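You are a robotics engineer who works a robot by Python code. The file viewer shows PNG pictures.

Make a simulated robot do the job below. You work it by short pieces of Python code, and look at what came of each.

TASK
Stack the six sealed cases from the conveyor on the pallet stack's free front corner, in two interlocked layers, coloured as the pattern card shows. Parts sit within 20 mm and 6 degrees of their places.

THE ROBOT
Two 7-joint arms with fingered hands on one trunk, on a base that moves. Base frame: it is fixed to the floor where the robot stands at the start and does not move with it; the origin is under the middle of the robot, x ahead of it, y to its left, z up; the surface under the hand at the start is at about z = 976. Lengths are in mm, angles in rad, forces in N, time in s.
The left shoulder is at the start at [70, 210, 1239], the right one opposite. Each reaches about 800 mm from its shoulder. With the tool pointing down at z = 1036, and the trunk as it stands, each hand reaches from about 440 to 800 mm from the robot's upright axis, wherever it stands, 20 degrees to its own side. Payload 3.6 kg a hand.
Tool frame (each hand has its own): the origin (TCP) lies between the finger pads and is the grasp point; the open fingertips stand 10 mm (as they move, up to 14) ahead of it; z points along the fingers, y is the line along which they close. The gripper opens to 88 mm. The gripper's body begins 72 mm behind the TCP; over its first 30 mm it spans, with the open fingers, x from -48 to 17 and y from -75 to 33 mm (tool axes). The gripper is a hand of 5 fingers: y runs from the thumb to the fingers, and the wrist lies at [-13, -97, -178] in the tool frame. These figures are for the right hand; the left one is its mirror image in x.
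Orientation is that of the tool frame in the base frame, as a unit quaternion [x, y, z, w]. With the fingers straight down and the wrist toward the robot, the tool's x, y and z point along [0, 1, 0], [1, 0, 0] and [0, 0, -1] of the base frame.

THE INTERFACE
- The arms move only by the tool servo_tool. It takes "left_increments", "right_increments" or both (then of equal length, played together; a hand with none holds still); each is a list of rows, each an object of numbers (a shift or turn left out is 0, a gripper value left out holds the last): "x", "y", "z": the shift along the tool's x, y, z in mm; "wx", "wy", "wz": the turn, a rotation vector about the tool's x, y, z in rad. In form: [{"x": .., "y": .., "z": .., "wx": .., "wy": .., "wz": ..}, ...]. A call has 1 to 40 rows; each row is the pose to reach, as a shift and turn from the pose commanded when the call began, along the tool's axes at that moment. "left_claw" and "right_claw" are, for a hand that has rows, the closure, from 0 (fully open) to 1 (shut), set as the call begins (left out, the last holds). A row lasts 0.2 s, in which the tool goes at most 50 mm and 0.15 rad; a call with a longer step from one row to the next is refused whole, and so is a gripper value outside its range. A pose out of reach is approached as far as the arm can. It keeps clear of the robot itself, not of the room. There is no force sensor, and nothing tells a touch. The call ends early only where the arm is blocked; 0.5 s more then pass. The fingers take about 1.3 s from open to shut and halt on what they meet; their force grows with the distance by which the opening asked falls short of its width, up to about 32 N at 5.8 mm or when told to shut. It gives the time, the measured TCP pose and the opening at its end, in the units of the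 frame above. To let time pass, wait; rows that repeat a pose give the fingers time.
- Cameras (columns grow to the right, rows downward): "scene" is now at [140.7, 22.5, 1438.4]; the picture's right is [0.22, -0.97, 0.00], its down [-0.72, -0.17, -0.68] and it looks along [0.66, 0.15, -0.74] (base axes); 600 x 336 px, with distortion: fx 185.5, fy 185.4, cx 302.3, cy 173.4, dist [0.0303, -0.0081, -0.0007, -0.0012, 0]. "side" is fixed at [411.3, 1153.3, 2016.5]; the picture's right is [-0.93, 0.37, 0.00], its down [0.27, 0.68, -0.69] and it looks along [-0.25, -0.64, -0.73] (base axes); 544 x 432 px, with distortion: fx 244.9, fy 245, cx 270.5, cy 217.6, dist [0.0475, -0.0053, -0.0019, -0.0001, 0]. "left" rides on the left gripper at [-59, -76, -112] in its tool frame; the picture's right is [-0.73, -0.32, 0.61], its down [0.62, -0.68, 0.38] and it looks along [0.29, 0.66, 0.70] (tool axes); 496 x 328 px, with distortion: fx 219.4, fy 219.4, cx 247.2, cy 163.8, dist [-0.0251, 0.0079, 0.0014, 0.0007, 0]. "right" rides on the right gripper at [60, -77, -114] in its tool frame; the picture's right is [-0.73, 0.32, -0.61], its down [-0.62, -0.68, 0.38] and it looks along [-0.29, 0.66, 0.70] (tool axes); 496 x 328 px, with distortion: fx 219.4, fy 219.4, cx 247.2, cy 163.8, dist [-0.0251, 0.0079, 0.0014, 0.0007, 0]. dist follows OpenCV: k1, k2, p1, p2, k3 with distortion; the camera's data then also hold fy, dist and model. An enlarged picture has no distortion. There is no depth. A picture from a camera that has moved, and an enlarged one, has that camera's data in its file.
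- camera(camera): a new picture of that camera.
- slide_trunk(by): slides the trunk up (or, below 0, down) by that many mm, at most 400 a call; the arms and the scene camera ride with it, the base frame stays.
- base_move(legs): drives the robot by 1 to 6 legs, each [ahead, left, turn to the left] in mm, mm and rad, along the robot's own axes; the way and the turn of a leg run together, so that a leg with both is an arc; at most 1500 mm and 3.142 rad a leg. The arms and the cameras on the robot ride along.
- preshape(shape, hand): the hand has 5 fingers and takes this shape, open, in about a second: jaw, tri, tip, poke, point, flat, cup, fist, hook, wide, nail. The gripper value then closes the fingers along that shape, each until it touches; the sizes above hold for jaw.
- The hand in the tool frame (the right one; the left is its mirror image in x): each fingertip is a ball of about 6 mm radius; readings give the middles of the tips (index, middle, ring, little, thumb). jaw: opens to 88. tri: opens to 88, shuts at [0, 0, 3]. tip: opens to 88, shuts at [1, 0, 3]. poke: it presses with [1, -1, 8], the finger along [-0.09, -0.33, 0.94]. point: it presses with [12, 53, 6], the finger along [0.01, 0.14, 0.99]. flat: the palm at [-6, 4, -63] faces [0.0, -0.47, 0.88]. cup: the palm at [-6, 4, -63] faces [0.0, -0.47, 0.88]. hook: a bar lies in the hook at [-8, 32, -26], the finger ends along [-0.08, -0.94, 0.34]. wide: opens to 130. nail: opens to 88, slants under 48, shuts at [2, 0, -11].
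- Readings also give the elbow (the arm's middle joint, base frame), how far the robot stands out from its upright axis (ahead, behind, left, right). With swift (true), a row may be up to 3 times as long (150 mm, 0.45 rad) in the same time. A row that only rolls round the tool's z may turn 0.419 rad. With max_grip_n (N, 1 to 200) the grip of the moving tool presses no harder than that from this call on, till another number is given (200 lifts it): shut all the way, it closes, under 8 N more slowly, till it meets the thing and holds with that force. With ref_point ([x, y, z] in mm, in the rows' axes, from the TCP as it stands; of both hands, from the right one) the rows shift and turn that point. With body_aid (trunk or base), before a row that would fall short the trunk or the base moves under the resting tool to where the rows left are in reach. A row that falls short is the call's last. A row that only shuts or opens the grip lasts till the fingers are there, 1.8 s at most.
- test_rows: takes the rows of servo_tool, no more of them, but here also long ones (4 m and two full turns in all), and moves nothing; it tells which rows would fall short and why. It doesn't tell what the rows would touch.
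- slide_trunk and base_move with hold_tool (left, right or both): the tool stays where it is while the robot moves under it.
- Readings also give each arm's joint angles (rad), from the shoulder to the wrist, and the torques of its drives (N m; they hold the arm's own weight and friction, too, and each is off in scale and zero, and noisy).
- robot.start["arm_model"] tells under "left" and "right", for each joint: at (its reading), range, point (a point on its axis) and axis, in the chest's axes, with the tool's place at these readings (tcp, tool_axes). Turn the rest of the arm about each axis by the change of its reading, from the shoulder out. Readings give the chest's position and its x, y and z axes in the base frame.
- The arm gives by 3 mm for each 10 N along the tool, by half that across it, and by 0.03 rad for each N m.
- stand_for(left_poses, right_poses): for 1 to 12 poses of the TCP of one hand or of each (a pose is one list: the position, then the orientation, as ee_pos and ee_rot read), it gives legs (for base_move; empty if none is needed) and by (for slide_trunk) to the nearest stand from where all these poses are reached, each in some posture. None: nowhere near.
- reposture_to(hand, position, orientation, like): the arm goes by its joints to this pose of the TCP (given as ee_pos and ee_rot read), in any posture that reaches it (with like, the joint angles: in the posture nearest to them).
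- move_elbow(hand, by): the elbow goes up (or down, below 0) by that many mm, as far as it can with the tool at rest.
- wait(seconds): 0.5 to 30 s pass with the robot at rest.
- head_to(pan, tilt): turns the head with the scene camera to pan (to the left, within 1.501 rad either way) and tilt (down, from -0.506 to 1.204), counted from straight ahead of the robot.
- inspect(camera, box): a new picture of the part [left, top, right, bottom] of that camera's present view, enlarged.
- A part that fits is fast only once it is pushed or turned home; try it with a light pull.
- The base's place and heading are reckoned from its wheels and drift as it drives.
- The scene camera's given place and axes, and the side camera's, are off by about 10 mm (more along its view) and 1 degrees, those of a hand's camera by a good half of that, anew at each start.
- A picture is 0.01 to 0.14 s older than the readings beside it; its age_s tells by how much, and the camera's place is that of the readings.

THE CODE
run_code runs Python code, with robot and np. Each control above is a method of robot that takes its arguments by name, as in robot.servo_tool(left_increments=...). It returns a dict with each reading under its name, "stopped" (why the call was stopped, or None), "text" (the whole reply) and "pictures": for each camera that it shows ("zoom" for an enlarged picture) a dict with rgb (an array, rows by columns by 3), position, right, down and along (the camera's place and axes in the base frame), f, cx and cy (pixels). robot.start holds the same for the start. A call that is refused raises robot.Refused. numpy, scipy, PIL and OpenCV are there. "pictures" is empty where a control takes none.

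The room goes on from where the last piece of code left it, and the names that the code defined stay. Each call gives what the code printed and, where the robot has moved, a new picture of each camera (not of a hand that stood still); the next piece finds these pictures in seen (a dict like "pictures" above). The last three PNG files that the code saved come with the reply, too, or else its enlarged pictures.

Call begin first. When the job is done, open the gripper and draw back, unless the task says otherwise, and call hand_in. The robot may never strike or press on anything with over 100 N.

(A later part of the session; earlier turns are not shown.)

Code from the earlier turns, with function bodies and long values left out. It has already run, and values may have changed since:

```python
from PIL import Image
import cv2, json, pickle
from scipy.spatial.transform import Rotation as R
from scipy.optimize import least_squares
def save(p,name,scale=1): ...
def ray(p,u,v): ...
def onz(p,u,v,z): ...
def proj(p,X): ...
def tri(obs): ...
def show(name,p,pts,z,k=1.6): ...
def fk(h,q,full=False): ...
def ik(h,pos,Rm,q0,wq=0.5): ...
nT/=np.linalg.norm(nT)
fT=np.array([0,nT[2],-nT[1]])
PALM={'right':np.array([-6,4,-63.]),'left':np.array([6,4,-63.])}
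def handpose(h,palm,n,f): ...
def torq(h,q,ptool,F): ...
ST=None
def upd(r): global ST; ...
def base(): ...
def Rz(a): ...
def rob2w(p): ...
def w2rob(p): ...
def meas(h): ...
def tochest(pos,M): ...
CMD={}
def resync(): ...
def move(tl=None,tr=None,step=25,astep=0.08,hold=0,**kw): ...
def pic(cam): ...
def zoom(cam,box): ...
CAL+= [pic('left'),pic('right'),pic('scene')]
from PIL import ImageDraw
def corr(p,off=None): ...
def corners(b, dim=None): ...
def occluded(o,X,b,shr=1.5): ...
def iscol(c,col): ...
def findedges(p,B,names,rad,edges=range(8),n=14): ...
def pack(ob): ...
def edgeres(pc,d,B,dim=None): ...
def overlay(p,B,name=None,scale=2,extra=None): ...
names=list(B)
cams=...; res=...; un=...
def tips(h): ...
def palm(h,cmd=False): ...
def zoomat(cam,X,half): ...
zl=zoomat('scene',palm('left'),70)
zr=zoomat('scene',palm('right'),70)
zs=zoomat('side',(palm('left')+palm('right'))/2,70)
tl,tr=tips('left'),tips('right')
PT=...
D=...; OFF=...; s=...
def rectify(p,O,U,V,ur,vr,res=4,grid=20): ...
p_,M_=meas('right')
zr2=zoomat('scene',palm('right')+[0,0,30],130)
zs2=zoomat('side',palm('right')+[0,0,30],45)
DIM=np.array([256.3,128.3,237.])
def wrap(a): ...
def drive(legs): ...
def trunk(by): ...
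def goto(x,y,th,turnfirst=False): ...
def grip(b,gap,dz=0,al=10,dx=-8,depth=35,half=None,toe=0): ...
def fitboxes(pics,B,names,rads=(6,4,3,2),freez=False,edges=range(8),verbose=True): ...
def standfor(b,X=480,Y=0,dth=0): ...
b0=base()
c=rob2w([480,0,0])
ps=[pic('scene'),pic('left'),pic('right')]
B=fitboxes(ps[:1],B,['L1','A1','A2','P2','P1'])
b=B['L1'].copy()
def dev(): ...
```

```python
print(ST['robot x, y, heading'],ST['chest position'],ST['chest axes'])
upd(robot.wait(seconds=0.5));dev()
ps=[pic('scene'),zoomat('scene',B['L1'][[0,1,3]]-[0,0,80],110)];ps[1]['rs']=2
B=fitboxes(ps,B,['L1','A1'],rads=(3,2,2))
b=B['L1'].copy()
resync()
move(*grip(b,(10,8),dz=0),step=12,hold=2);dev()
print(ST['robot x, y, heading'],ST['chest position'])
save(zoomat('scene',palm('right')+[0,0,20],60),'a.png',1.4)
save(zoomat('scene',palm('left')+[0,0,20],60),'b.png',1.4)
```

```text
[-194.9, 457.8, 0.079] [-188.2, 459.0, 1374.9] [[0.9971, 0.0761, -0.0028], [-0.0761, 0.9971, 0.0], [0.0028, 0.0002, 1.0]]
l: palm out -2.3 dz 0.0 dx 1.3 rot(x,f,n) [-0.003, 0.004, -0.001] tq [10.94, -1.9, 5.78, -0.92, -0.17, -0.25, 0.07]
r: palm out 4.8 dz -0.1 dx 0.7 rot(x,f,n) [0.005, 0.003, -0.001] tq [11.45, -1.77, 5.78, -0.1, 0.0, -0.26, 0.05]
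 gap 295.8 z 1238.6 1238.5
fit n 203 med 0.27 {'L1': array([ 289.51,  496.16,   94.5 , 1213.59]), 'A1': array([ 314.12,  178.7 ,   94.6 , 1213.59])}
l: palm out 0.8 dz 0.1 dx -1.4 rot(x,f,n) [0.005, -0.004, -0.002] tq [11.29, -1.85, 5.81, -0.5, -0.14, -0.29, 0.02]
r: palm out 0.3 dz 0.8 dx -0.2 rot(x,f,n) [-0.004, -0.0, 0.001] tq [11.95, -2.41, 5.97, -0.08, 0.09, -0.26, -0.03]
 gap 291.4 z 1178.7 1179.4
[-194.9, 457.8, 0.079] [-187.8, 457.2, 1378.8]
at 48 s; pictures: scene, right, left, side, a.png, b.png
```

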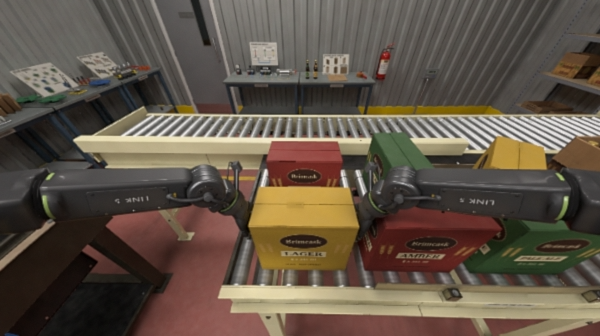

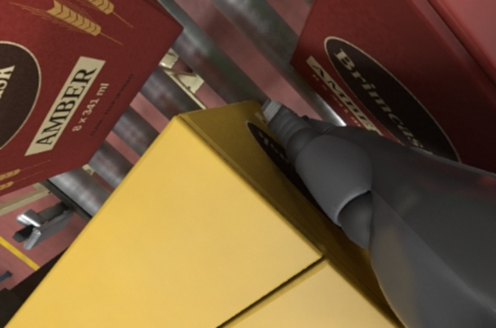

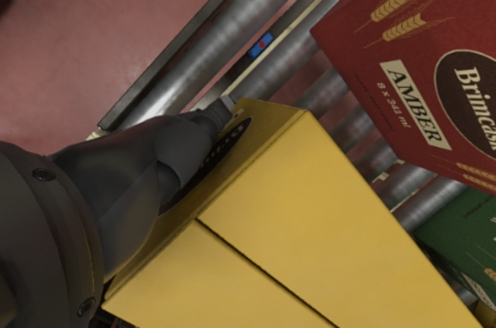

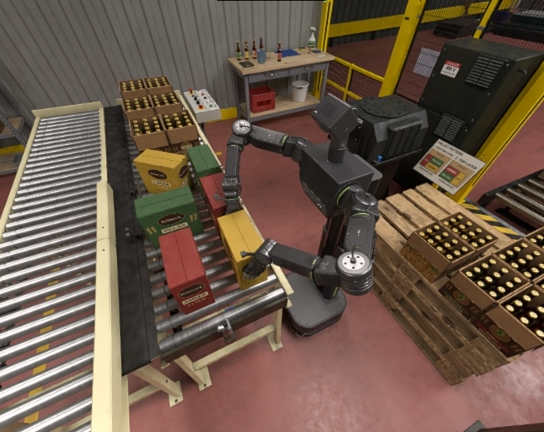

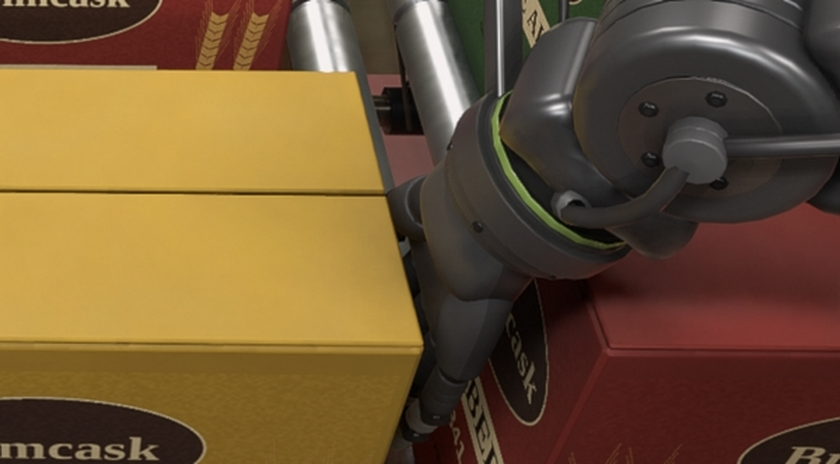

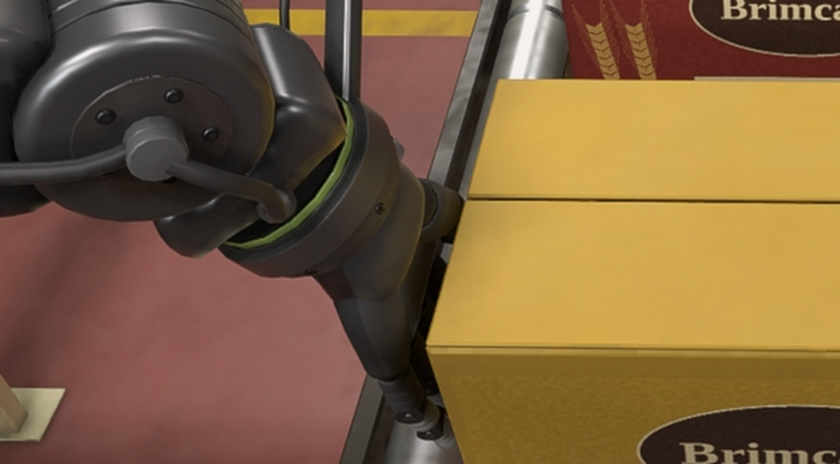

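```python
def tq(h,n=1): return np.array(ST[h+'_joint torques'],float)
T0={h:tq(h) for h in CMD}
def force(h):
    q=np.array(ST[h+'_joint angles']);pos,M,P,A=fk(h,q,True);X=pos+M@PALM[h]
    J=np.array([np.r_[np.cross(A[i],X-P[i])/1000,A[i]] for i in range(7)])
    w=np.array([1,1,1.5,1.5,6,6,10.])
    sol=np.linalg.lstsq(np.r_[J*w[:,None],np.c_[np.zeros((3,3)),np.eye(3)*0.7]],np.r_[(tq(h)-T0[h])*w,0,0,0],rcond=None)[0]
    return sol
for g in (0,-4,-8,-12):
    r=move(*grip(b,g),step=4,hold=2);print('g',g);dev();print(force('left'),force('right'))
    if r['stopped']: break
print(ST['text'])
save(zoomat('scene',palm('right')+[0,0,20],60),'a.png',1.4)
save(zoomat('scene',palm('left')+[0,0,20],60),'b.png',1.4)
```

```text
g 0
l: palm out 0.0 dz 1.1 dx -0.9 rot(x,f,n) [0.005, -0.004, -0.002] tq [11.01, -1.91, 5.72, -0.85, -0.09, -0.32, -0.02]
r: palm out -2.0 dz -0.5 dx -1.3 rot(x,f,n) [-0.004, 0.001, -0.0] tq [12.0, -1.45, 6.32, 0.61, -0.03, -0.68, -0.04]
 gap 270.3 z 1179.7 1178.0
[ 1.73 -0.08 -0.76 -0.1   0.26 -0.17] [-3.93 -1.86  0.59  0.54 -0.83 -0.22]
g -4
l: palm out 2.1 dz 0.2 dx -0.3 rot(x,f,n) [0.002, -0.011, -0.002] tq [11.02, -4.86, 6.68, 0.53, 0.27, -1.14, -0.19]
r: palm out 2.4 dz 1.2 dx -1.0 rot(x,f,n) [-0.0, 0.009, 0.002] tq [13.24, -4.74, 7.61, 1.9, 0.19, -1.48, -0.27]
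 gap 268.8 z 1178.8 1179.8
[ 3.   -7.73 -1.64 -0.07  0.48 -0.39] [-2.51  6.2   1.44  0.26 -0.63 -0.  ]
g -8
l: palm out 7.2 dz 1.3 dx -0.7 rot(x,f,n) [0.004, -0.014, -0.001] tq [11.18, -7.63, 9.28, 3.09, 0.74, -2.59, -0.29]
r: palm out 4.9 dz -0.1 dx -2.3 rot(x,f,n) [0.002, 0.014, 0.002] tq [12.59, -7.66, 9.79, 3.81, 0.49, -3.07, -0.51]
 gap 268.4 z 1179.9 1178.5
[  0.28 -16.33   0.19  -0.38   0.06  -0.33] [-2.29 15.33  0.36  0.72 -0.89  0.18]
g -12
l: palm out 10.2 dz -0.5 dx -0.7 rot(x,f,n) [0.005, -0.018, -0.003] tq [10.8, -11.8, 10.16, 5.27, 1.26, -3.43, -0.54]
r: palm out 8.5 dz 0.1 dx -0.3 rot(x,f,n) [-0.001, 0.019, 0.001] tq [11.06, -12.56, 9.97, 6.85, 1.39, -3.59, -0.64]
 gap 267.0 z 1178.1 1178.7
[  1.05 -26.67  -1.42  -0.15   0.39  -0.65] [-3.3  27.12 -2.63  0.26 -0.31  0.46]
t: 54.0
left_ee_pos: [287.6, 573.1, 1153.8]
left_ee_rot: [0.003, 0.854, -0.512, 0.098]
left_grip_width: 80.6
left_shape: flat
left_fingertips: [[-10.1, 80.8, -21.5], [9.2, 89.5, -17.3], [28.1, 82.3, -21.1], [45.5, 63.9, -31.0], [-34.1, 48.4, -39.6]]
left_joint angles: [1.789, 0.852, -2.035, 1.993, -1.499, 0.771, -0.517]
left_joint torques: [10.8, -11.8, 10.16, 5.27, 1.26, -3.43, -0.54]
left_elbow: [64.9, 901.4, 1414.8]
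right_ee_pos: [298.6, 421.3, 1154.1]
right_ee_rot: [0.852, 0.07, 0.059, -0.515]
right_grip_width: 0.0
right_shape: flat
right_fingertips: [[9.4, 80.7, -21.5], [-9.4, 88.9, -17.8], [-27.4, 81.9, -20.6], [-46.2, 63.1, -31.2], [35.2, 46.9, -40.3]]
right_joint angles: [1.803, 0.829, -2.049, 1.993, -1.503, 0.763, -0.499]
right_joint torques: [11.06, -12.56, 9.97, 6.85, 1.39, -3.59, -0.64]
right_elbow: [129.8, 61.3, 1418.3]
left joints allow a turn about the tool's z of: [3.84, -4.363]
right joints allow a turn about the tool's z of: [4.363, -3.84]
trunk travel left (down, up): [-914.0, 26.0]
robot x, y, heading: [-194.9, 457.8, 0.079]
stands out: [536.0, 267.0, 497.0, 492.0]
chest position: [-186.5, 456.7, 1377.9]
chest axes: [[0.9971, 0.0761, -0.0035], [-0.0761, 0.9971, 0.0004], [0.0035, -0.0001, 1.0]]
head pan, tilt: [0.002, 0.7]
at 54 s; pictures: scene, right, left, side, a.png, b.png
```

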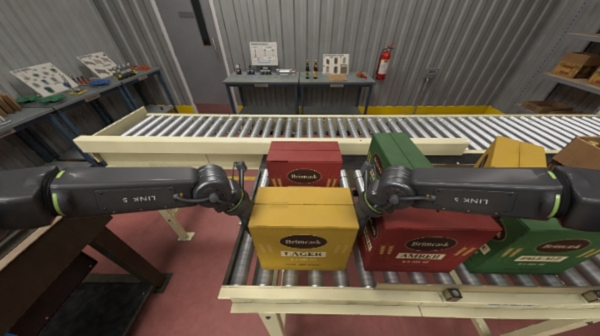

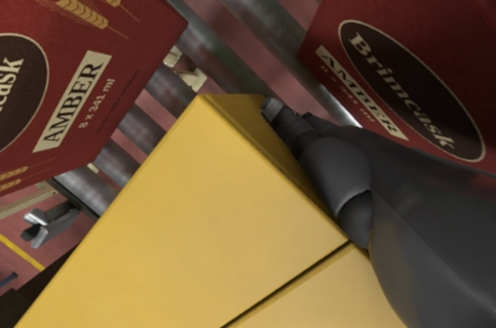

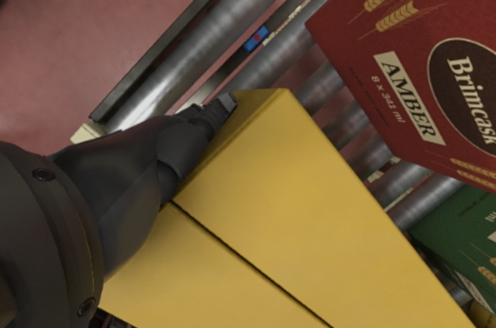

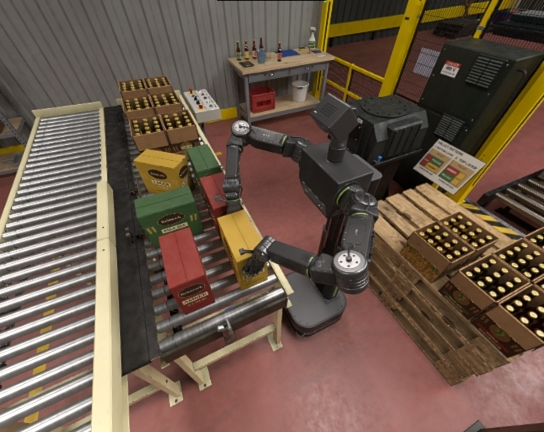

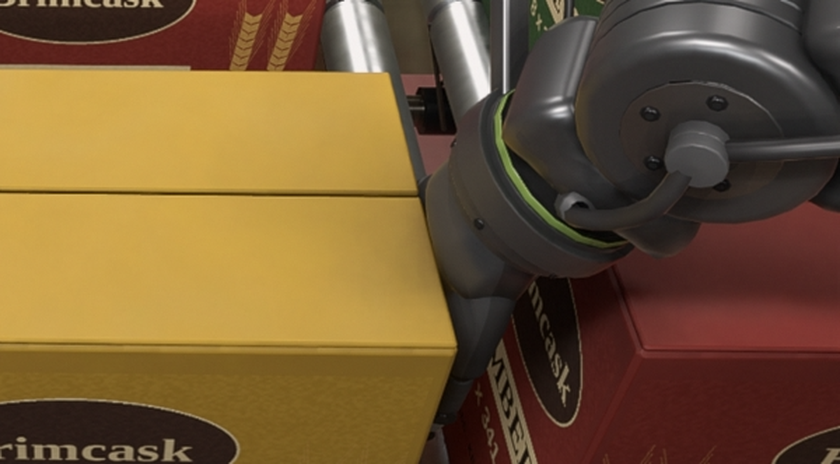

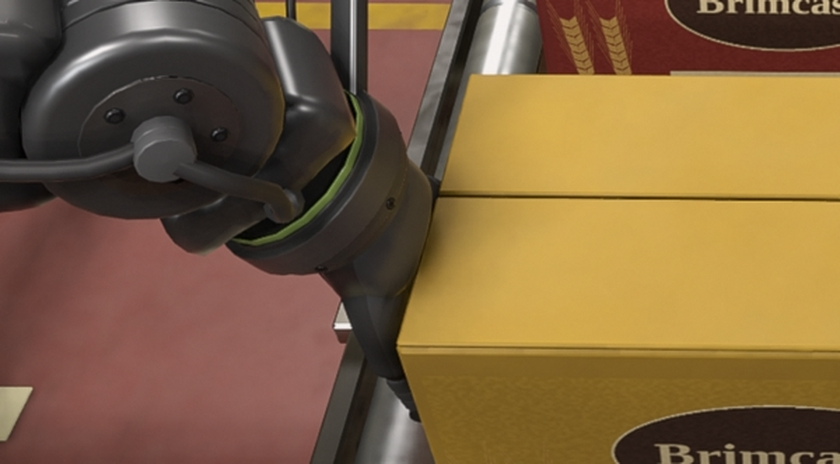

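```python
for g in (-16,-20):
    r=move(*grip(b,g),step=4,hold=1);print('g',g);dev();print(force('left'),force('right'))
    if r['stopped']: break
if not r['stopped']:
  for dz in (8,16,24):
    r=move(*grip(b,-20,dz=dz),step=4,hold=2);print('dz',dz);dev();print(force('left'),force('right'))
    if r['stopped']: break
print(ST['left_fingertips'],ST['right_fingertips'])
z=zoomat('scene',B['L1'][[0,1,3]]-[0,0,80],110);z['rs']=2
overlay(z,B,'a.png',1.6)
save(zoomat('side',B['L1'][[0,1,3]]-[0,0,80],60),'b.png',1.4)
```

```text
g -16
l: palm out 13.9 dz -0.8 dx -0.2 rot(x,f,n) [0.001, -0.02, -0.002] tq [11.29, -16.13, 12.86, 6.99, 1.79, -5.2, -0.62]
r: palm out 13.2 dz 0.1 dx -1.2 rot(x,f,n) [-0.0, 0.023, 0.001] tq [13.56, -15.75, 13.11, 7.97, 1.46, -5.73, -0.74]
 gap 267.4 z 1177.8 1178.7
[  4.   -39.39  -1.3   -0.27   0.62  -0.75] [-1.32 37.14 -0.31  0.69 -0.75  0.35]
g -20
l: palm out 16.9 dz -0.0 dx -1.5 rot(x,f,n) [0.003, -0.024, -0.005] tq [11.18, -19.93, 14.76, 10.18, 2.48, -6.52, -0.87]
r: palm out 16.8 dz 0.6 dx 0.1 rot(x,f,n) [-0.007, 0.023, 0.002] tq [12.37, -18.35, 15.48, 10.73, 2.07, -7.41, -0.98]
 gap 266.0 z 1178.6 1179.2
[  1.32 -49.74  -1.38  -0.52   0.54  -1.01] [-4.04 45.25 -0.63  1.5  -1.09  0.6 ]
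STOPPED: stopped in row 4 (left hand): the arm was blocked; the commanded pose is now the measured one
dz 8
l: palm out 19.6 dz -6.2 dx 1.2 rot(x,f,n) [0.009, -0.03, -0.011] tq [12.04, -4.8, 8.14, 1.98, 1.0, -1.89, 0.08]
r: palm out 18.1 dz -5.9 dx -2.1 rot(x,f,n) [0.015, 0.034, 0.004] tq [12.69, -5.07, 7.9, 3.17, 1.05, -1.89, -0.02]
 gap 270.0 z 1180.4 1180.6
[-1.41 -8.43  2.68 -0.77  0.38 -0.2 ] [-5.07  7.28  2.37  0.87 -0.28  0.02]
[[-9.8, 80.2, -18.8], [8.3, 88.7, -14.7], [26.4, 80.7, -18.8], [45.2, 62.5, -28.5], [-34.3, 45.6, -37.8]] [[10.2, 81.9, -21.2], [-7.9, 89.5, -16.0], [-26.0, 83.0, -20.7], [-47.5, 65.6, -33.9], [35.0, 46.6, -38.7]]
at 57 s; pictures: scene, right, left, side, a.png, b.png
```

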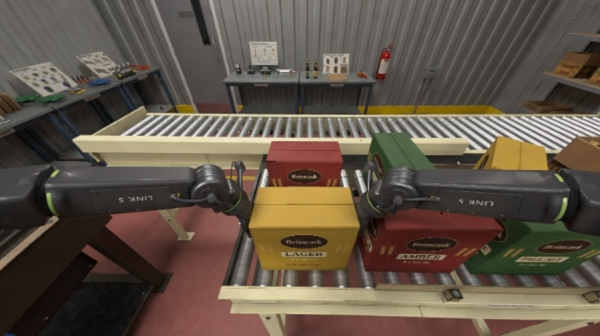

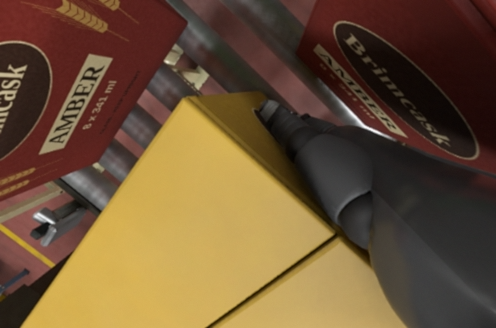

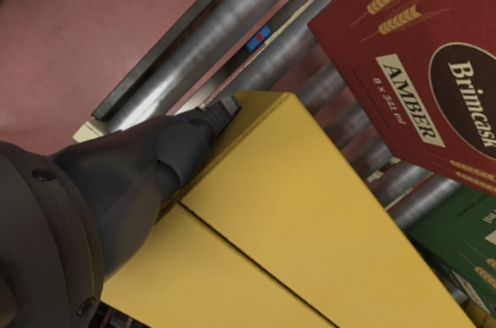

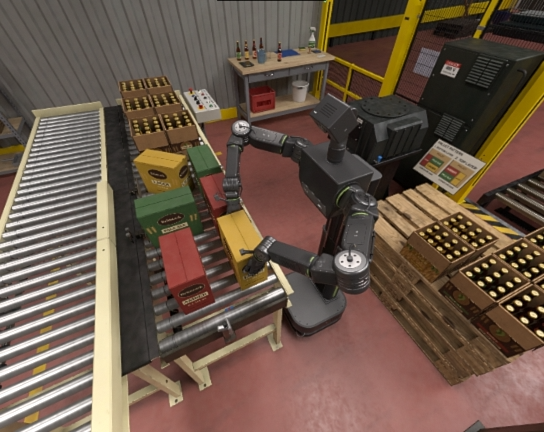

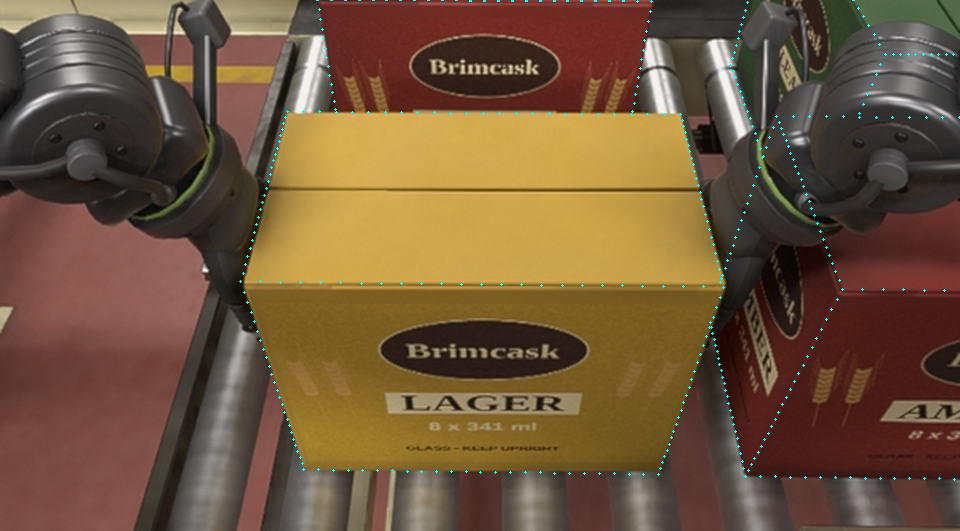

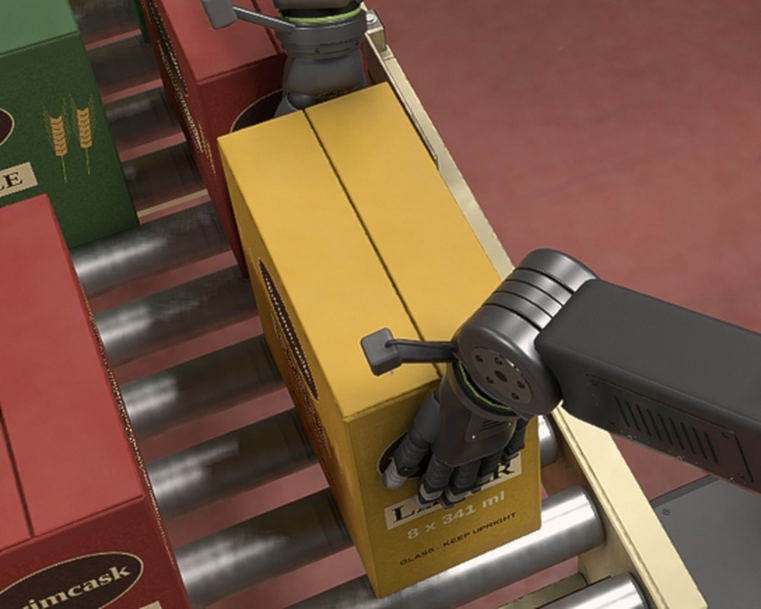

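```python
resync()
move(*grip(b,6),step=4,hold=2);resync();move(*grip(b,4),step=4,hold=2);dev();T0={h:tq(h) for h in CMD}
def casepose(nm,b):
    z=zoomat('scene',b[[0,1,3]]-[0,0,80],110);z['rs']=2
    return fitboxes([z],{nm:b},[nm],rads=(5,3,2,2),freez=True)[nm],z
casepose('L1',b)
r=move(*grip(b,-14),step=4,hold=6);dev();print(force('left'),force('right'))
if not r['stopped']:
  for dz in (4,8,12,16):
    r=move(*grip(b,-14,dz=dz),step=4,hold=3);print('dz',dz);dev();print(force('left'),force('right'))
    if r['stopped']: break
    bb,z=casepose('L1',b)
overlay(z,{'L1':bb},'a.png',1.6)
```

```text
l: palm out -0.1 dz -0.4 dx -1.0 rot(x,f,n) [0.001, 0.002, 0.007] tq [10.53, -1.93, 5.92, -0.97, -0.21, -0.36, 0.04]
r: palm out 1.4 dz 0.4 dx 1.7 rot(x,f,n) [-0.004, -0.003, 0.002] tq [12.44, -2.11, 5.52, 0.32, 0.0, -0.35, 0.05]
 gap 281.6 z 1178.2 1179.0
fit n 74 med 0.15 {'L1': array([ 291.29,  495.52,   95.06, 1212.67])}
l: palm out 10.0 dz 0.8 dx -3.3 rot(x,f,n) [-0.0, -0.013, 0.005] tq [10.06, -13.25, 10.17, 6.85, 1.52, -3.92, -0.66]
r: palm out 11.5 dz -0.0 dx 0.6 rot(x,f,n) [-0.001, 0.019, 0.005] tq [13.1, -13.73, 11.86, 7.33, 1.39, -4.75, -0.83]
 gap 265.8 z 1179.4 1178.6
[ -3.24 -29.32  -1.82  -0.4    0.05  -0.73] [ 0.02 31.22  0.45  0.59 -0.09  0.83]
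dz 4
l: palm out 11.6 dz -2.1 dx -2.2 rot(x,f,n) [0.006, -0.016, 0.001] tq [14.32, -13.59, 13.98, 7.05, 1.6, -4.97, -0.65]
r: palm out 11.7 dz -3.6 dx 1.7 rot(x,f,n) [0.002, 0.02, 0.008] tq [15.45, -13.24, 15.09, 6.94, 1.37, -5.69, -0.83]
 gap 267.6 z 1180.5 1179.0
[ -3.54 -31.26   8.15  -0.57  -0.09  -0.63] [ 1.06 31.69  7.28  1.   -0.17  0.82]
fit n 74 med 0.21 {'L1': array([ 291.54,  495.5 ,   95.02, 1212.28])}
dz 8
l: palm out 11.8 dz -5.4 dx -2.6 rot(x,f,n) [0.001, -0.015, -0.004] tq [15.67, -14.82, 15.78, 7.08, 1.81, -5.76, -0.77]
r: palm out 12.3 dz -6.0 dx 0.1 rot(x,f,n) [0.003, 0.016, 0.015] tq [18.79, -13.85, 17.61, 7.29, 1.33, -6.73, -0.85]
 gap 268.4 z 1181.2 1180.6
[ -0.96 -35.01  10.86  -0.73   0.26  -0.88] [ 0.31 34.11 13.45  1.2  -0.6   0.64]
fit n 74 med 0.16 {'L1': array([ 291.57,  495.55,   95.02, 1212.3 ])}
dz 12
l: palm out 12.3 dz -5.8 dx -3.0 rot(x,f,n) [0.009, -0.019, -0.011] tq [17.64, -14.3, 16.95, 6.12, 1.45, -5.83, -0.89]
r: palm out 12.3 dz -4.9 dx 1.3 rot(x,f,n) [0.007, 0.016, 0.015] tq [19.18, -14.0, 17.96, 7.82, 1.59, -6.63, -0.87]
 gap 268.9 z 1184.8 1185.7
[  0.89 -33.93  14.59  -0.55   0.18  -0.91] [-1.26 34.14 15.5   1.15 -0.5   0.7 ]
fit n 74 med 0.19 {'L1': array([ 291.28,  495.62,   95.26, 1212.6 ])}
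dz 16
l: palm out 12.4 dz -6.5 dx -0.5 rot(x,f,n) [0.009, -0.021, -0.014] tq [19.07, -14.98, 18.21, 6.53, 1.41, -6.5, -0.92]
r: palm out 11.6 dz -6.1 dx 1.3 rot(x,f,n) [0.003, 0.016, 0.015] tq [18.46, -14.06, 17.94, 7.51, 1.74, -6.98, -0.9]
 gap 268.3 z 1188.1 1188.5
[  0.18 -36.52  16.86  -0.63  -0.21  -0.75] [ 0.46 34.88 13.86  1.52 -0.29  0.88]
fit n 74 med 0.2 {'L1': array([ 290.94,  495.9 ,   95.46, 1212.66])}
at 68 s; pictures: scene, right, left, side, a.png
```

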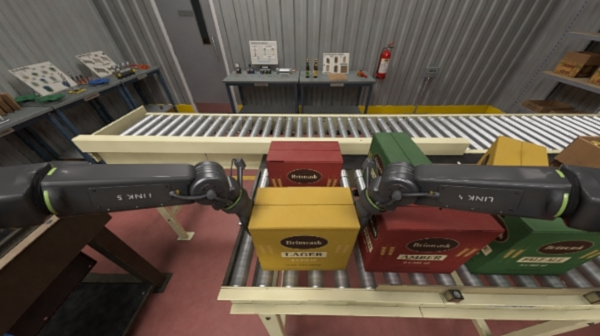

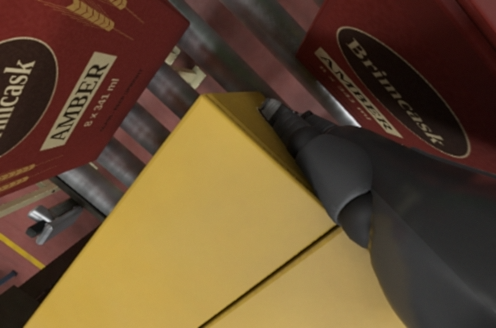

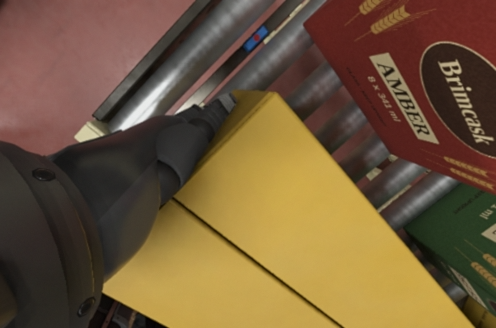

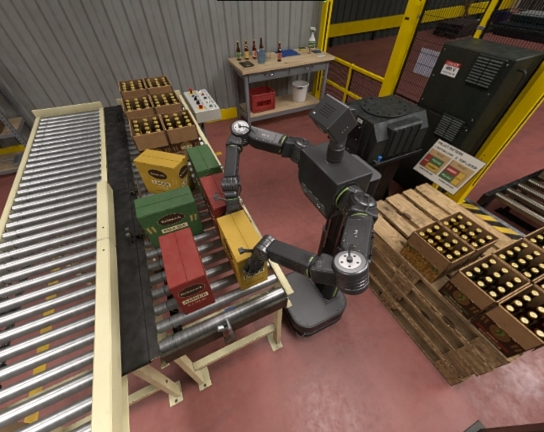

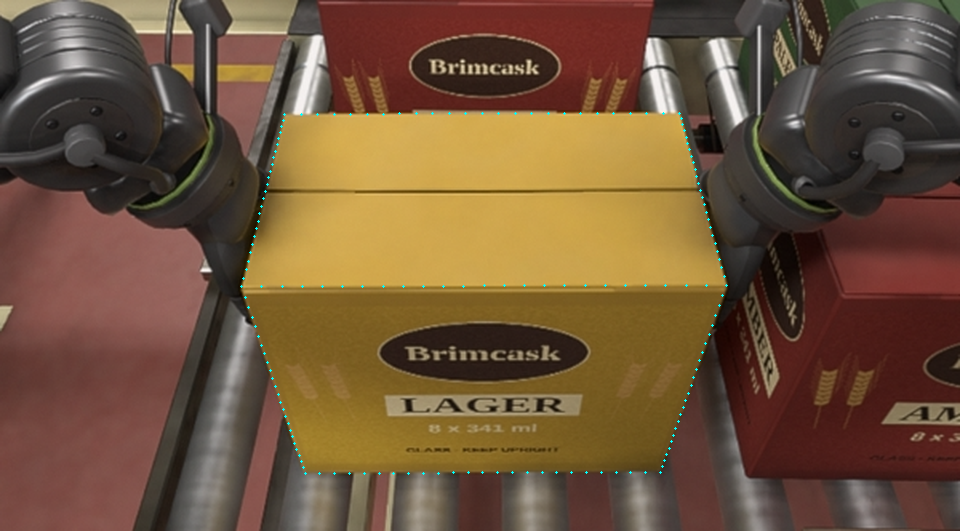

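```python
move(*grip(b,5,dz=10),step=4,hold=2);resync()
b,z=casepose('L1',b);b[3]=1213
move(*grip(b,6,dz=70),step=15,hold=1);resync()
TIP={'right':np.array([-9,85,-18.5]),'left':np.array([9,85,-18.5])}
def grip2(b,gap,dz=0,al=0,dx=0,depth=55,half=None,toe=12):
    u=Rz(b[2])@[1,0,0];fw=Rz(b[2]-np.pi/2)@[1,0,0];half=DIM[0]/2 if half is None else half;out=[]
    gap=np.broadcast_to(gap,2);toe=np.broadcast_to(toe,2);al=np.broadcast_to(al,2)
    for (h,s),g,to,a in zip((('left',1),('right',-1)),gap,toe,np.radians(al)):
        P=np.array([b[0],b[1],b[3]-depth+dz])+fw*dx+s*u*(half+6+g)
        n=-s*u;f=fw*np.sin(a)+np.array([0,0,-np.cos(a)]);t=np.radians(to)
        _,M=handpose(h,P,n*np.cos(t)-f*np.sin(t),f*np.cos(t)+n*np.sin(t))
        out.append((P-M@TIP[h],M))
    return out
def tcpdev(): return [ (CMD[h][1].T@(meas(h)[0]-CMD[h][0])).round(1).tolist() for h in ('left','right')]
def rep():
    dev();print(' F',force('left')[:3],force('right')[:3],'tcpdev',tcpdev());print(' tips n',[(np.array(ST[h+'_fingertips'])-PALM[h])@nT for h in ('left','right')])
move(*grip2(b,6),step=10,hold=2);resync();move(*grip2(b,4),step=10,hold=2);T0={h:tq(h) for h in CMD};rep()
for g in (-5,-10,-15,-20):
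    r=move(*grip2(b,g),step=4,hold=3);print('g',g);rep()
    if r['stopped']: break
save(zoomat('scene',palm('right')+[0,0,-20],70),'a.png',1.4)
```

```text
fit n 74 med 0.15 {'L1': array([ 291.47,  496.02,   95.46, 1212.8 ])}
l: palm out -1.5 dz 0.6 dx -1.1 rot(x,f,n) [0.001, 0.004, 0.001] tq [11.23, -2.23, 6.26, -1.03, 0.13, -0.18, 0.0]
r: palm out 0.6 dz 0.7 dx 0.3 rot(x,f,n) [-0.0, -0.003, 0.006] tq [12.19, -0.97, 5.85, 0.09, 0.27, -0.32, 0.02]
 gap 316.2 z 1248.7 1248.9
 F [0. 0. 0.] [0. 0. 0.] tcpdev [[-0.8, -1.0, 1.2], [-0.0, -0.4, -0.9]]
 tips n [array([ 2.07,  0.96,  1.06, -1.52, -0.55]), array([ 4.7 ,  5.05,  1.65, -2.01,  0.87])]
g -5
l: palm out 2.5 dz 0.1 dx -1.0 rot(x,f,n) [-0.009, 0.003, -0.002] tq [12.28, -3.43, 7.58, 0.04, 0.89, -1.23, -0.02]
r: palm out 0.2 dz -0.5 dx 0.5 rot(x,f,n) [-0.01, -0.003, 0.007] tq [11.73, -2.18, 6.7, 0.7, 0.63, -0.66, -0.04]
 gap 301.5 z 1248.3 1247.7
 F [-1.35 -4.29  1.36] [0.52 3.29 0.14] tcpdev [[-0.8, 1.2, -2.4], [0.2, 1.1, 0.1]]
 tips n [array([ 1.3 , -1.19,  0.34, -1.52, -0.55]), array([-0.8 , -3.55, -1.58, -2.01,  0.87])]
g -10
l: palm out 3.8 dz 2.0 dx -1.8 rot(x,f,n) [-0.03, 0.001, 0.0] tq [11.45, -7.16, 7.98, 1.3, 1.96, -2.39, -0.09]
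r: palm out 3.1 dz 1.2 dx 0.0 rot(x,f,n) [-0.033, -0.005, 0.004] tq [11.99, -6.56, 7.41, 3.04, 1.87, -2.03, 0.06]
 gap 296.6 z 1250.2 1249.4
 F [  2.41 -14.21  -1.6 ] [ 0.47 15.35 -1.43] tcpdev [[-1.8, 1.2, -4.6], [-0.4, 1.9, -3.5]]
 tips n [array([ 1.3 , -1.29, -0.08, -1.52, -0.55]), array([ 0.56,  0.07,  1.28, -2.01,  0.87])]
g -15
l: palm out 6.9 dz 2.2 dx -1.9 rot(x,f,n) [-0.046, 0.003, -0.003] tq [12.3, -9.25, 9.91, 2.23, 2.73, -3.38, 0.0]
r: palm out 3.5 dz 1.2 dx 1.1 rot(x,f,n) [-0.041, -0.003, 0.005] tq [11.26, -6.65, 6.92, 2.86, 2.07, -2.16, -0.02]
 gap 290.2 z 1250.4 1249.4
 F [  3.15 -21.26   0.1 ] [ 1.96 15.6  -3.53] tcpdev [[-1.6, 2.9, -7.7], [0.7, 2.5, -3.9]]
 tips n [array([ 0.65, -1.29,  0.35, -1.52, -0.55]), array([-2.9 , -5.66, -2.57, -2.01,  1.4 ])]
g -20
l: palm out 9.5 dz 3.2 dx -1.9 rot(x,f,n) [-0.06, 0.003, -0.002] tq [13.27, -11.05, 12.16, 3.56, 3.69, -4.62, -0.13]
r: palm out 6.6 dz 3.0 dx 1.6 rot(x,f,n) [-0.063, 0.0, 0.008] tq [12.97, -10.22, 10.09, 4.78, 3.5, -4.27, -0.14]
 gap 286.7 z 1251.3 1251.1
 F [  2.1  -27.35   2.33] [ 1.74 26.79 -0.93] tcpdev [[-1.7, 3.7, -10.8], [1.4, 3.2, -7.8]]
 tips n [array([-1.37, -1.77, -1.18, -1.52, -0.55]), array([-1.92, -2.96, -1.55, -2.01,  0.64])]
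at 81 s; pictures: scene, right, left, side, a.png
```

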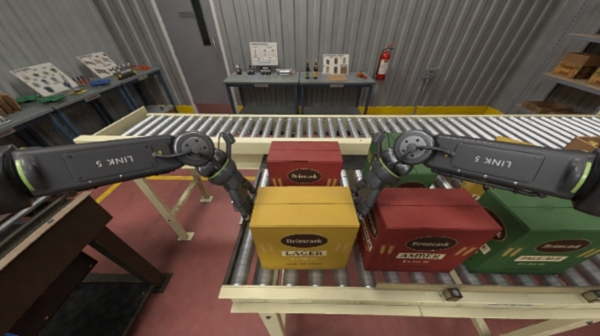

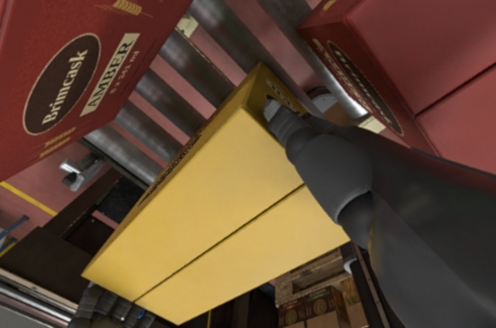

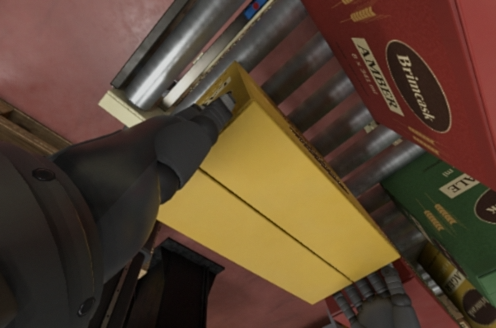

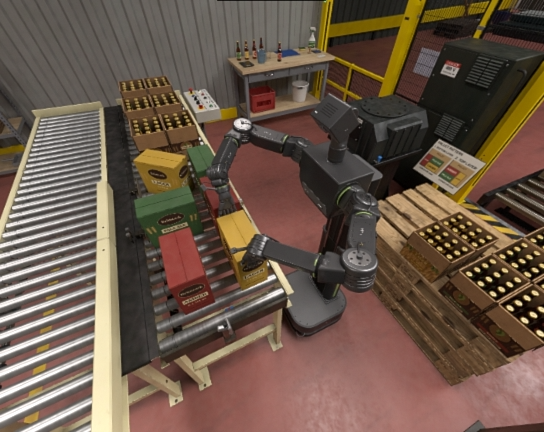

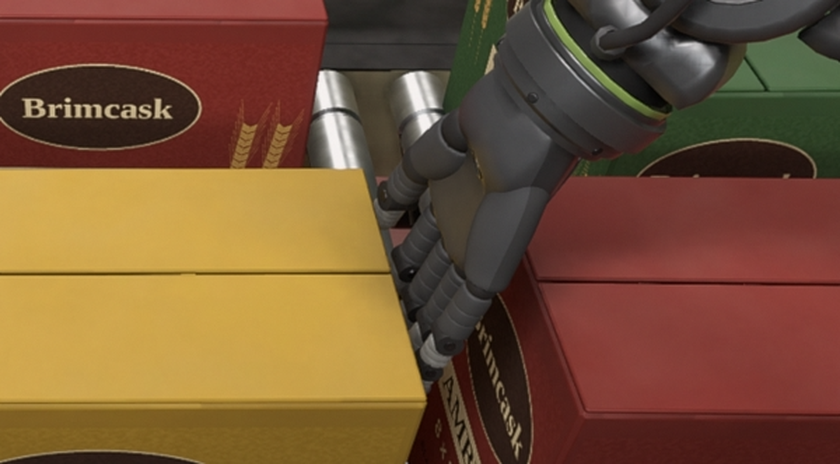

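```python
for dz in (4,8,12,16,20):
    r=move(*grip2(b,-22,dz=dz),step=4,hold=3);print('dz',dz);rep()
    if r['stopped']: break
    bb,z=casepose('L1',b)
    if bb[3]>1216: break
overlay(z,{'L1':bb},'a.png',1.6)
```

```text
dz 4
l: palm out 11.5 dz -1.1 dx -1.3 rot(x,f,n) [-0.068, -0.003, -0.004] tq [17.13, -13.49, 16.52, 3.24, 4.77, -6.4, -0.22]
r: palm out 11.3 dz -1.0 dx 1.2 rot(x,f,n) [-0.067, -0.001, 0.012] tq [17.32, -12.14, 15.66, 5.38, 4.84, -6.09, -0.22]
 gap 287.8 z 1251.1 1251.2
 F [  7.31 -35.22  10.58] [ 2.34 33.75  9.98] tcpdev [[-1.3, 8.5, -10.6], [0.8, 8.4, -10.5]]
 tips n [array([-1.28, -1.03, -0.25, -1.52, -0.55]), array([ 0.07, -0.76,  0.08, -2.01,  0.64])]
fit n 74 med 0.21 {'L1': array([ 291.54,  495.99,   95.49, 1212.68])}
dz 8
l: palm out 12.2 dz -2.7 dx -4.1 rot(x,f,n) [-0.066, 0.003, -0.002] tq [19.32, -13.55, 18.73, 4.09, 5.55, -6.76, -0.08]
r: palm out 13.3 dz -4.6 dx 3.6 rot(x,f,n) [-0.063, 0.001, 0.013] tq [20.5, -13.11, 18.98, 5.45, 5.6, -7.11, -0.24]
 gap 289.4 z 1253.5 1251.5
 F [  3.55 -36.17  16.99] [ 3.13 37.39 17.48] tcpdev [[-3.8, 10.1, -10.6], [3.3, 12.0, -10.7]]
 tips n [array([ 0.01, -1.32,  0.58, -1.52, -0.55]), array([ 1.13, -0.78,  1.63, -2.01,  0.64])]
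fit n 74 med 0.17 {'L1': array([ 293.39,  495.86,   95.13, 1212.55])}
dz 12
l: palm out 11.6 dz -3.8 dx -3.3 rot(x,f,n) [-0.065, 0.002, 0.0] tq [19.87, -14.18, 18.91, 4.21, 5.75, -6.77, -0.08]
r: palm out 14.1 dz -6.2 dx 4.0 rot(x,f,n) [-0.064, -0.005, 0.01] tq [20.56, -13.73, 19.53, 5.7, 6.07, -7.08, -0.18]
 gap 289.0 z 1256.4 1253.9
 F [  3.85 -37.52  18.1 ] [ 3.29 38.78 19.03] tcpdev [[-3.2, 10.8, -9.4], [3.4, 13.7, -10.7]]
 tips n [array([ 0.19, -1.13,  0.04, -1.52, -0.55]), array([ 1.13,  0.15,  0.92, -2.01,  0.64])]
fit n 74 med 0.12 {'L1': array([ 294.07,  495.38,   95.51, 1212.63])}
dz 16
l: palm out 12.5 dz -3.6 dx -5.0 rot(x,f,n) [-0.065, 0.0, -0.001] tq [20.35, -14.53, 19.69, 3.46, 5.86, -7.13, -0.09]
r: palm out 13.8 dz -4.5 dx 3.9 rot(x,f,n) [-0.067, -0.007, 0.009] tq [20.42, -14.17, 19.62, 5.75, 6.28, -7.18, -0.23]
 gap 290.1 z 1260.6 1259.7
 F [  6.89 -38.89  19.48] [ 3.83 39.83 19.01] tcpdev [[-5.0, 10.9, -10.4], [3.3, 12.2, -11.2]]
 tips n [array([ 0.44, -0.32,  1.72, -1.52, -0.55]), array([ 1.13, -0.66,  0.92, -2.01,  0.64])]
fit n 74 med 0.12 {'L1': array([ 294.28,  495.32,   95.47, 1212.35])}
dz 20
l: palm out 12.7 dz -3.6 dx -3.4 rot(x,f,n) [-0.068, 0.0, -0.001] tq [20.09, -14.47, 19.54, 3.61, 5.9, -7.06, -0.05]
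r: palm out 14.8 dz -5.4 dx 4.2 rot(x,f,n) [-0.067, -0.004, 0.008] tq [20.64, -14.53, 19.91, 5.53, 6.36, -7.31, -0.2]
 gap 291.1 z 1264.6 1262.8
 F [  5.91 -38.83  19.28] [ 4.93 40.93 19.66] tcpdev [[-3.4, 11.1, -10.6], [3.7, 13.3, -11.8]]
 tips n [array([ 0.44, -0.6 ,  1.72, -1.52, -0.55]), array([ 1.13, -0.66,  1.64, -2.01,  0.64])]
fit n 74 med 0.13 {'L1': array([ 294.41,  495.17,   95.37, 1212.26])}
at 89 s; pictures: scene, right, left, side, a.png
```

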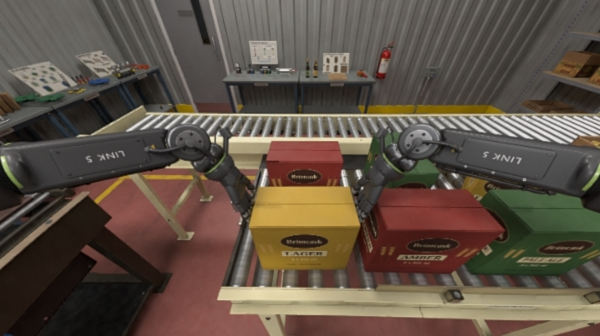

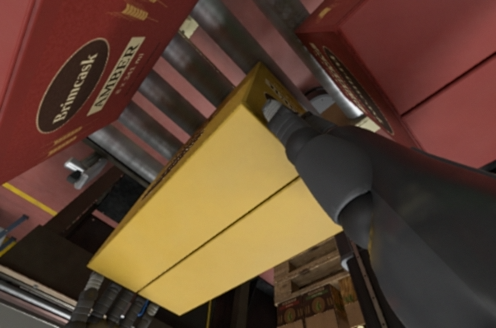

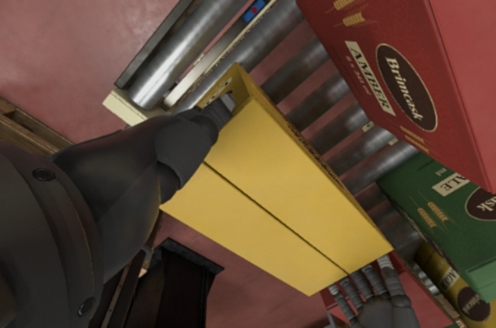

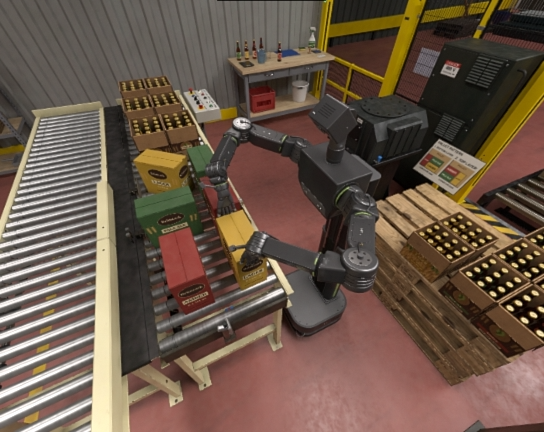

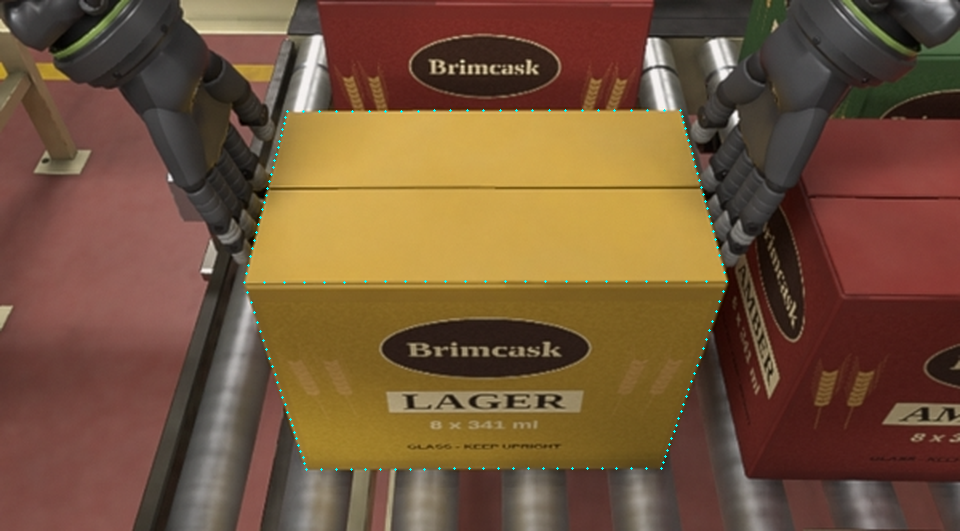

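```python
move(*grip2(b,6,dz=12),step=5,hold=2);resync()
move(*grip2(b,8,dz=150),step=20,hold=1);resync()
upd(robot.preshape(shape='wide',hand='left'));upd(robot.preshape(shape='wide',hand='right'))
b,z=casepose('L1',b);b[3]=1213
print(ST['text'])
def grip3(b,dz=0,depth=40,sep=85,dy=0,tilt=0,flip=(1,1)):
    """top grasp across the width; b[2]: direction from right hand to left hand"""
    u=Rz(b[2])@[1,0,0];fw=Rz(b[2]-np.pi/2)@[1,0,0];out=[];dy=np.broadcast_to(dy,2);sep=np.broadcast_to(sep,2)
    for (h,s),fl,d,se in zip((('left',1),('right',-1)),flip,dy,sep):
        t=np.radians(tilt);zz=np.array([0,0,-np.cos(t)])-s*u*np.sin(t);yy=fw*fl;M=np.stack([np.cross(yy,zz),yy,zz],1)
        out.append((np.array([b[0],b[1],b[3]-depth+dz])+s*u*se+fw*d,M))
    return out
for tilt in (0,20,40):
  for dz in (0,110):
    for h,(p,M) in zip(('left','right'),grip3(b,dz=dz,tilt=tilt)):
        q,e,mg=ik(h,*tochest(p,M),np.array(ST[h+'_joint angles']),2);print(tilt,dz,h,q,round(e,1),round(mg,2),fk(h,q,True)[2][3].round(0))
```

```text
fit n 74 med 0.12 {'L1': array([ 293.94,  495.23,   95.45, 1212.79])}
t: 95.2
left_ee_pos: [291.0, 597.1, 1384.8]
left_ee_rot: [-0.039, 0.794, -0.606, 0.026]
left_grip_width: 129.8
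left_shape: wide
left_fingertips: [[-5.5, 70.9, -12.8], [8.9, 70.2, -11.2], [23.4, 70.2, -13.9], [39.4, 66.2, -33.2], [-0.3, -71.2, -13.2]]
left_joint angles: [2.047, 0.923, -1.738, 1.733, -0.803, 1.253, -0.777]
left_joint torques: [10.73, -3.28, 5.66, -1.96, 0.16, -0.34, -0.01]
left_elbow: [32.0, 912.5, 1470.7]
right_ee_pos: [310.1, 396.8, 1386.6]
right_ee_rot: [0.793, 0.036, -0.031, -0.607]
right_grip_width: 108.9
right_shape: wide
right_fingertips: [[5.8, 71.0, -13.0], [-8.9, 72.4, -11.7], [-22.9, 72.5, -15.3], [-39.3, 64.8, -32.1], [10.3, -64.3, -7.4]]
right_joint angles: [2.007, 0.897, -1.691, 1.698, -0.806, 1.285, -0.801]
right_joint torques: [11.85, -2.7, 6.12, -0.94, 0.32, -0.3, -0.03]
right_elbow: [105.4, 44.8, 1467.7]
trunk travel left (down, up): [-913.0, 27.0]
robot x, y, heading: [-194.9, 457.8, 0.079]
stands out: [576.0, 267.0, 507.0, 501.0]
chest position: [-187.7, 457.2, 1378.7]
chest axes: [[0.9971, 0.0761, -0.0029], [-0.0761, 0.9971, 0.0], [0.0029, 0.0003, 1.0]]
head pan, tilt: [0.002, 0.7]
0 0 left [ 2.02  0.55 -2.17  2.14 -2.14  1.11 -1.35] 0.0 0.3 [320. 349. 106.]
0 0 right [ 2.01  0.55 -2.15  2.13 -2.14  1.1  -1.39] 0.0 0.31 [ 322. -353.  101.]
0 110 left [ 2.3   0.58 -2.11  2.11 -1.77  1.12 -1.57] 0.0 0.29 [278. 355. 171.]
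0 110 right [ 2.29  0.57 -2.09  2.09 -1.77  1.11 -1.61] 0.0 0.3 [ 281. -358.  167.]
20 0 left [ 1.63  0.88 -1.8   2.2  -2.3   1.02 -1.44] 0.0 0.31 [284. 427.   9.]
20 0 right [ 1.62  0.87 -1.78  2.18 -2.28  1.   -1.49] 0.0 0.34 [ 287. -428.    6.]
20 110 left [ 2.02  0.87 -1.85  2.18 -1.91  1.03 -1.54] 0.0 0.33 [267. 425.  90.]
20 110 right [ 2.01  0.86 -1.83  2.16 -1.89  1.02 -1.59] 0.0 0.35 [ 272. -426.   87.]
40 0 left [ 1.04  1.03 -1.23  2.19 -2.33  0.81 -1.59] 0.0 0.32 [229. 457. -83.]
40 0 right [ 1.08  1.01 -1.27  2.17 -2.28  0.78 -1.64] 0.0 0.35 [ 235. -458.  -81.]
40 110 left [ 1.6   1.07 -1.49  2.23 -1.99  0.85 -1.54] 0.0 0.29 [240. 463.  10.]
40 110 right [ 1.61  1.04 -1.49  2.19 -1.95  0.84 -1.6 ] 0.0 0.32 [ 246. -463.    8.]
at 95 s; pictures: scene, right, left, side, 157_zoom.png
```

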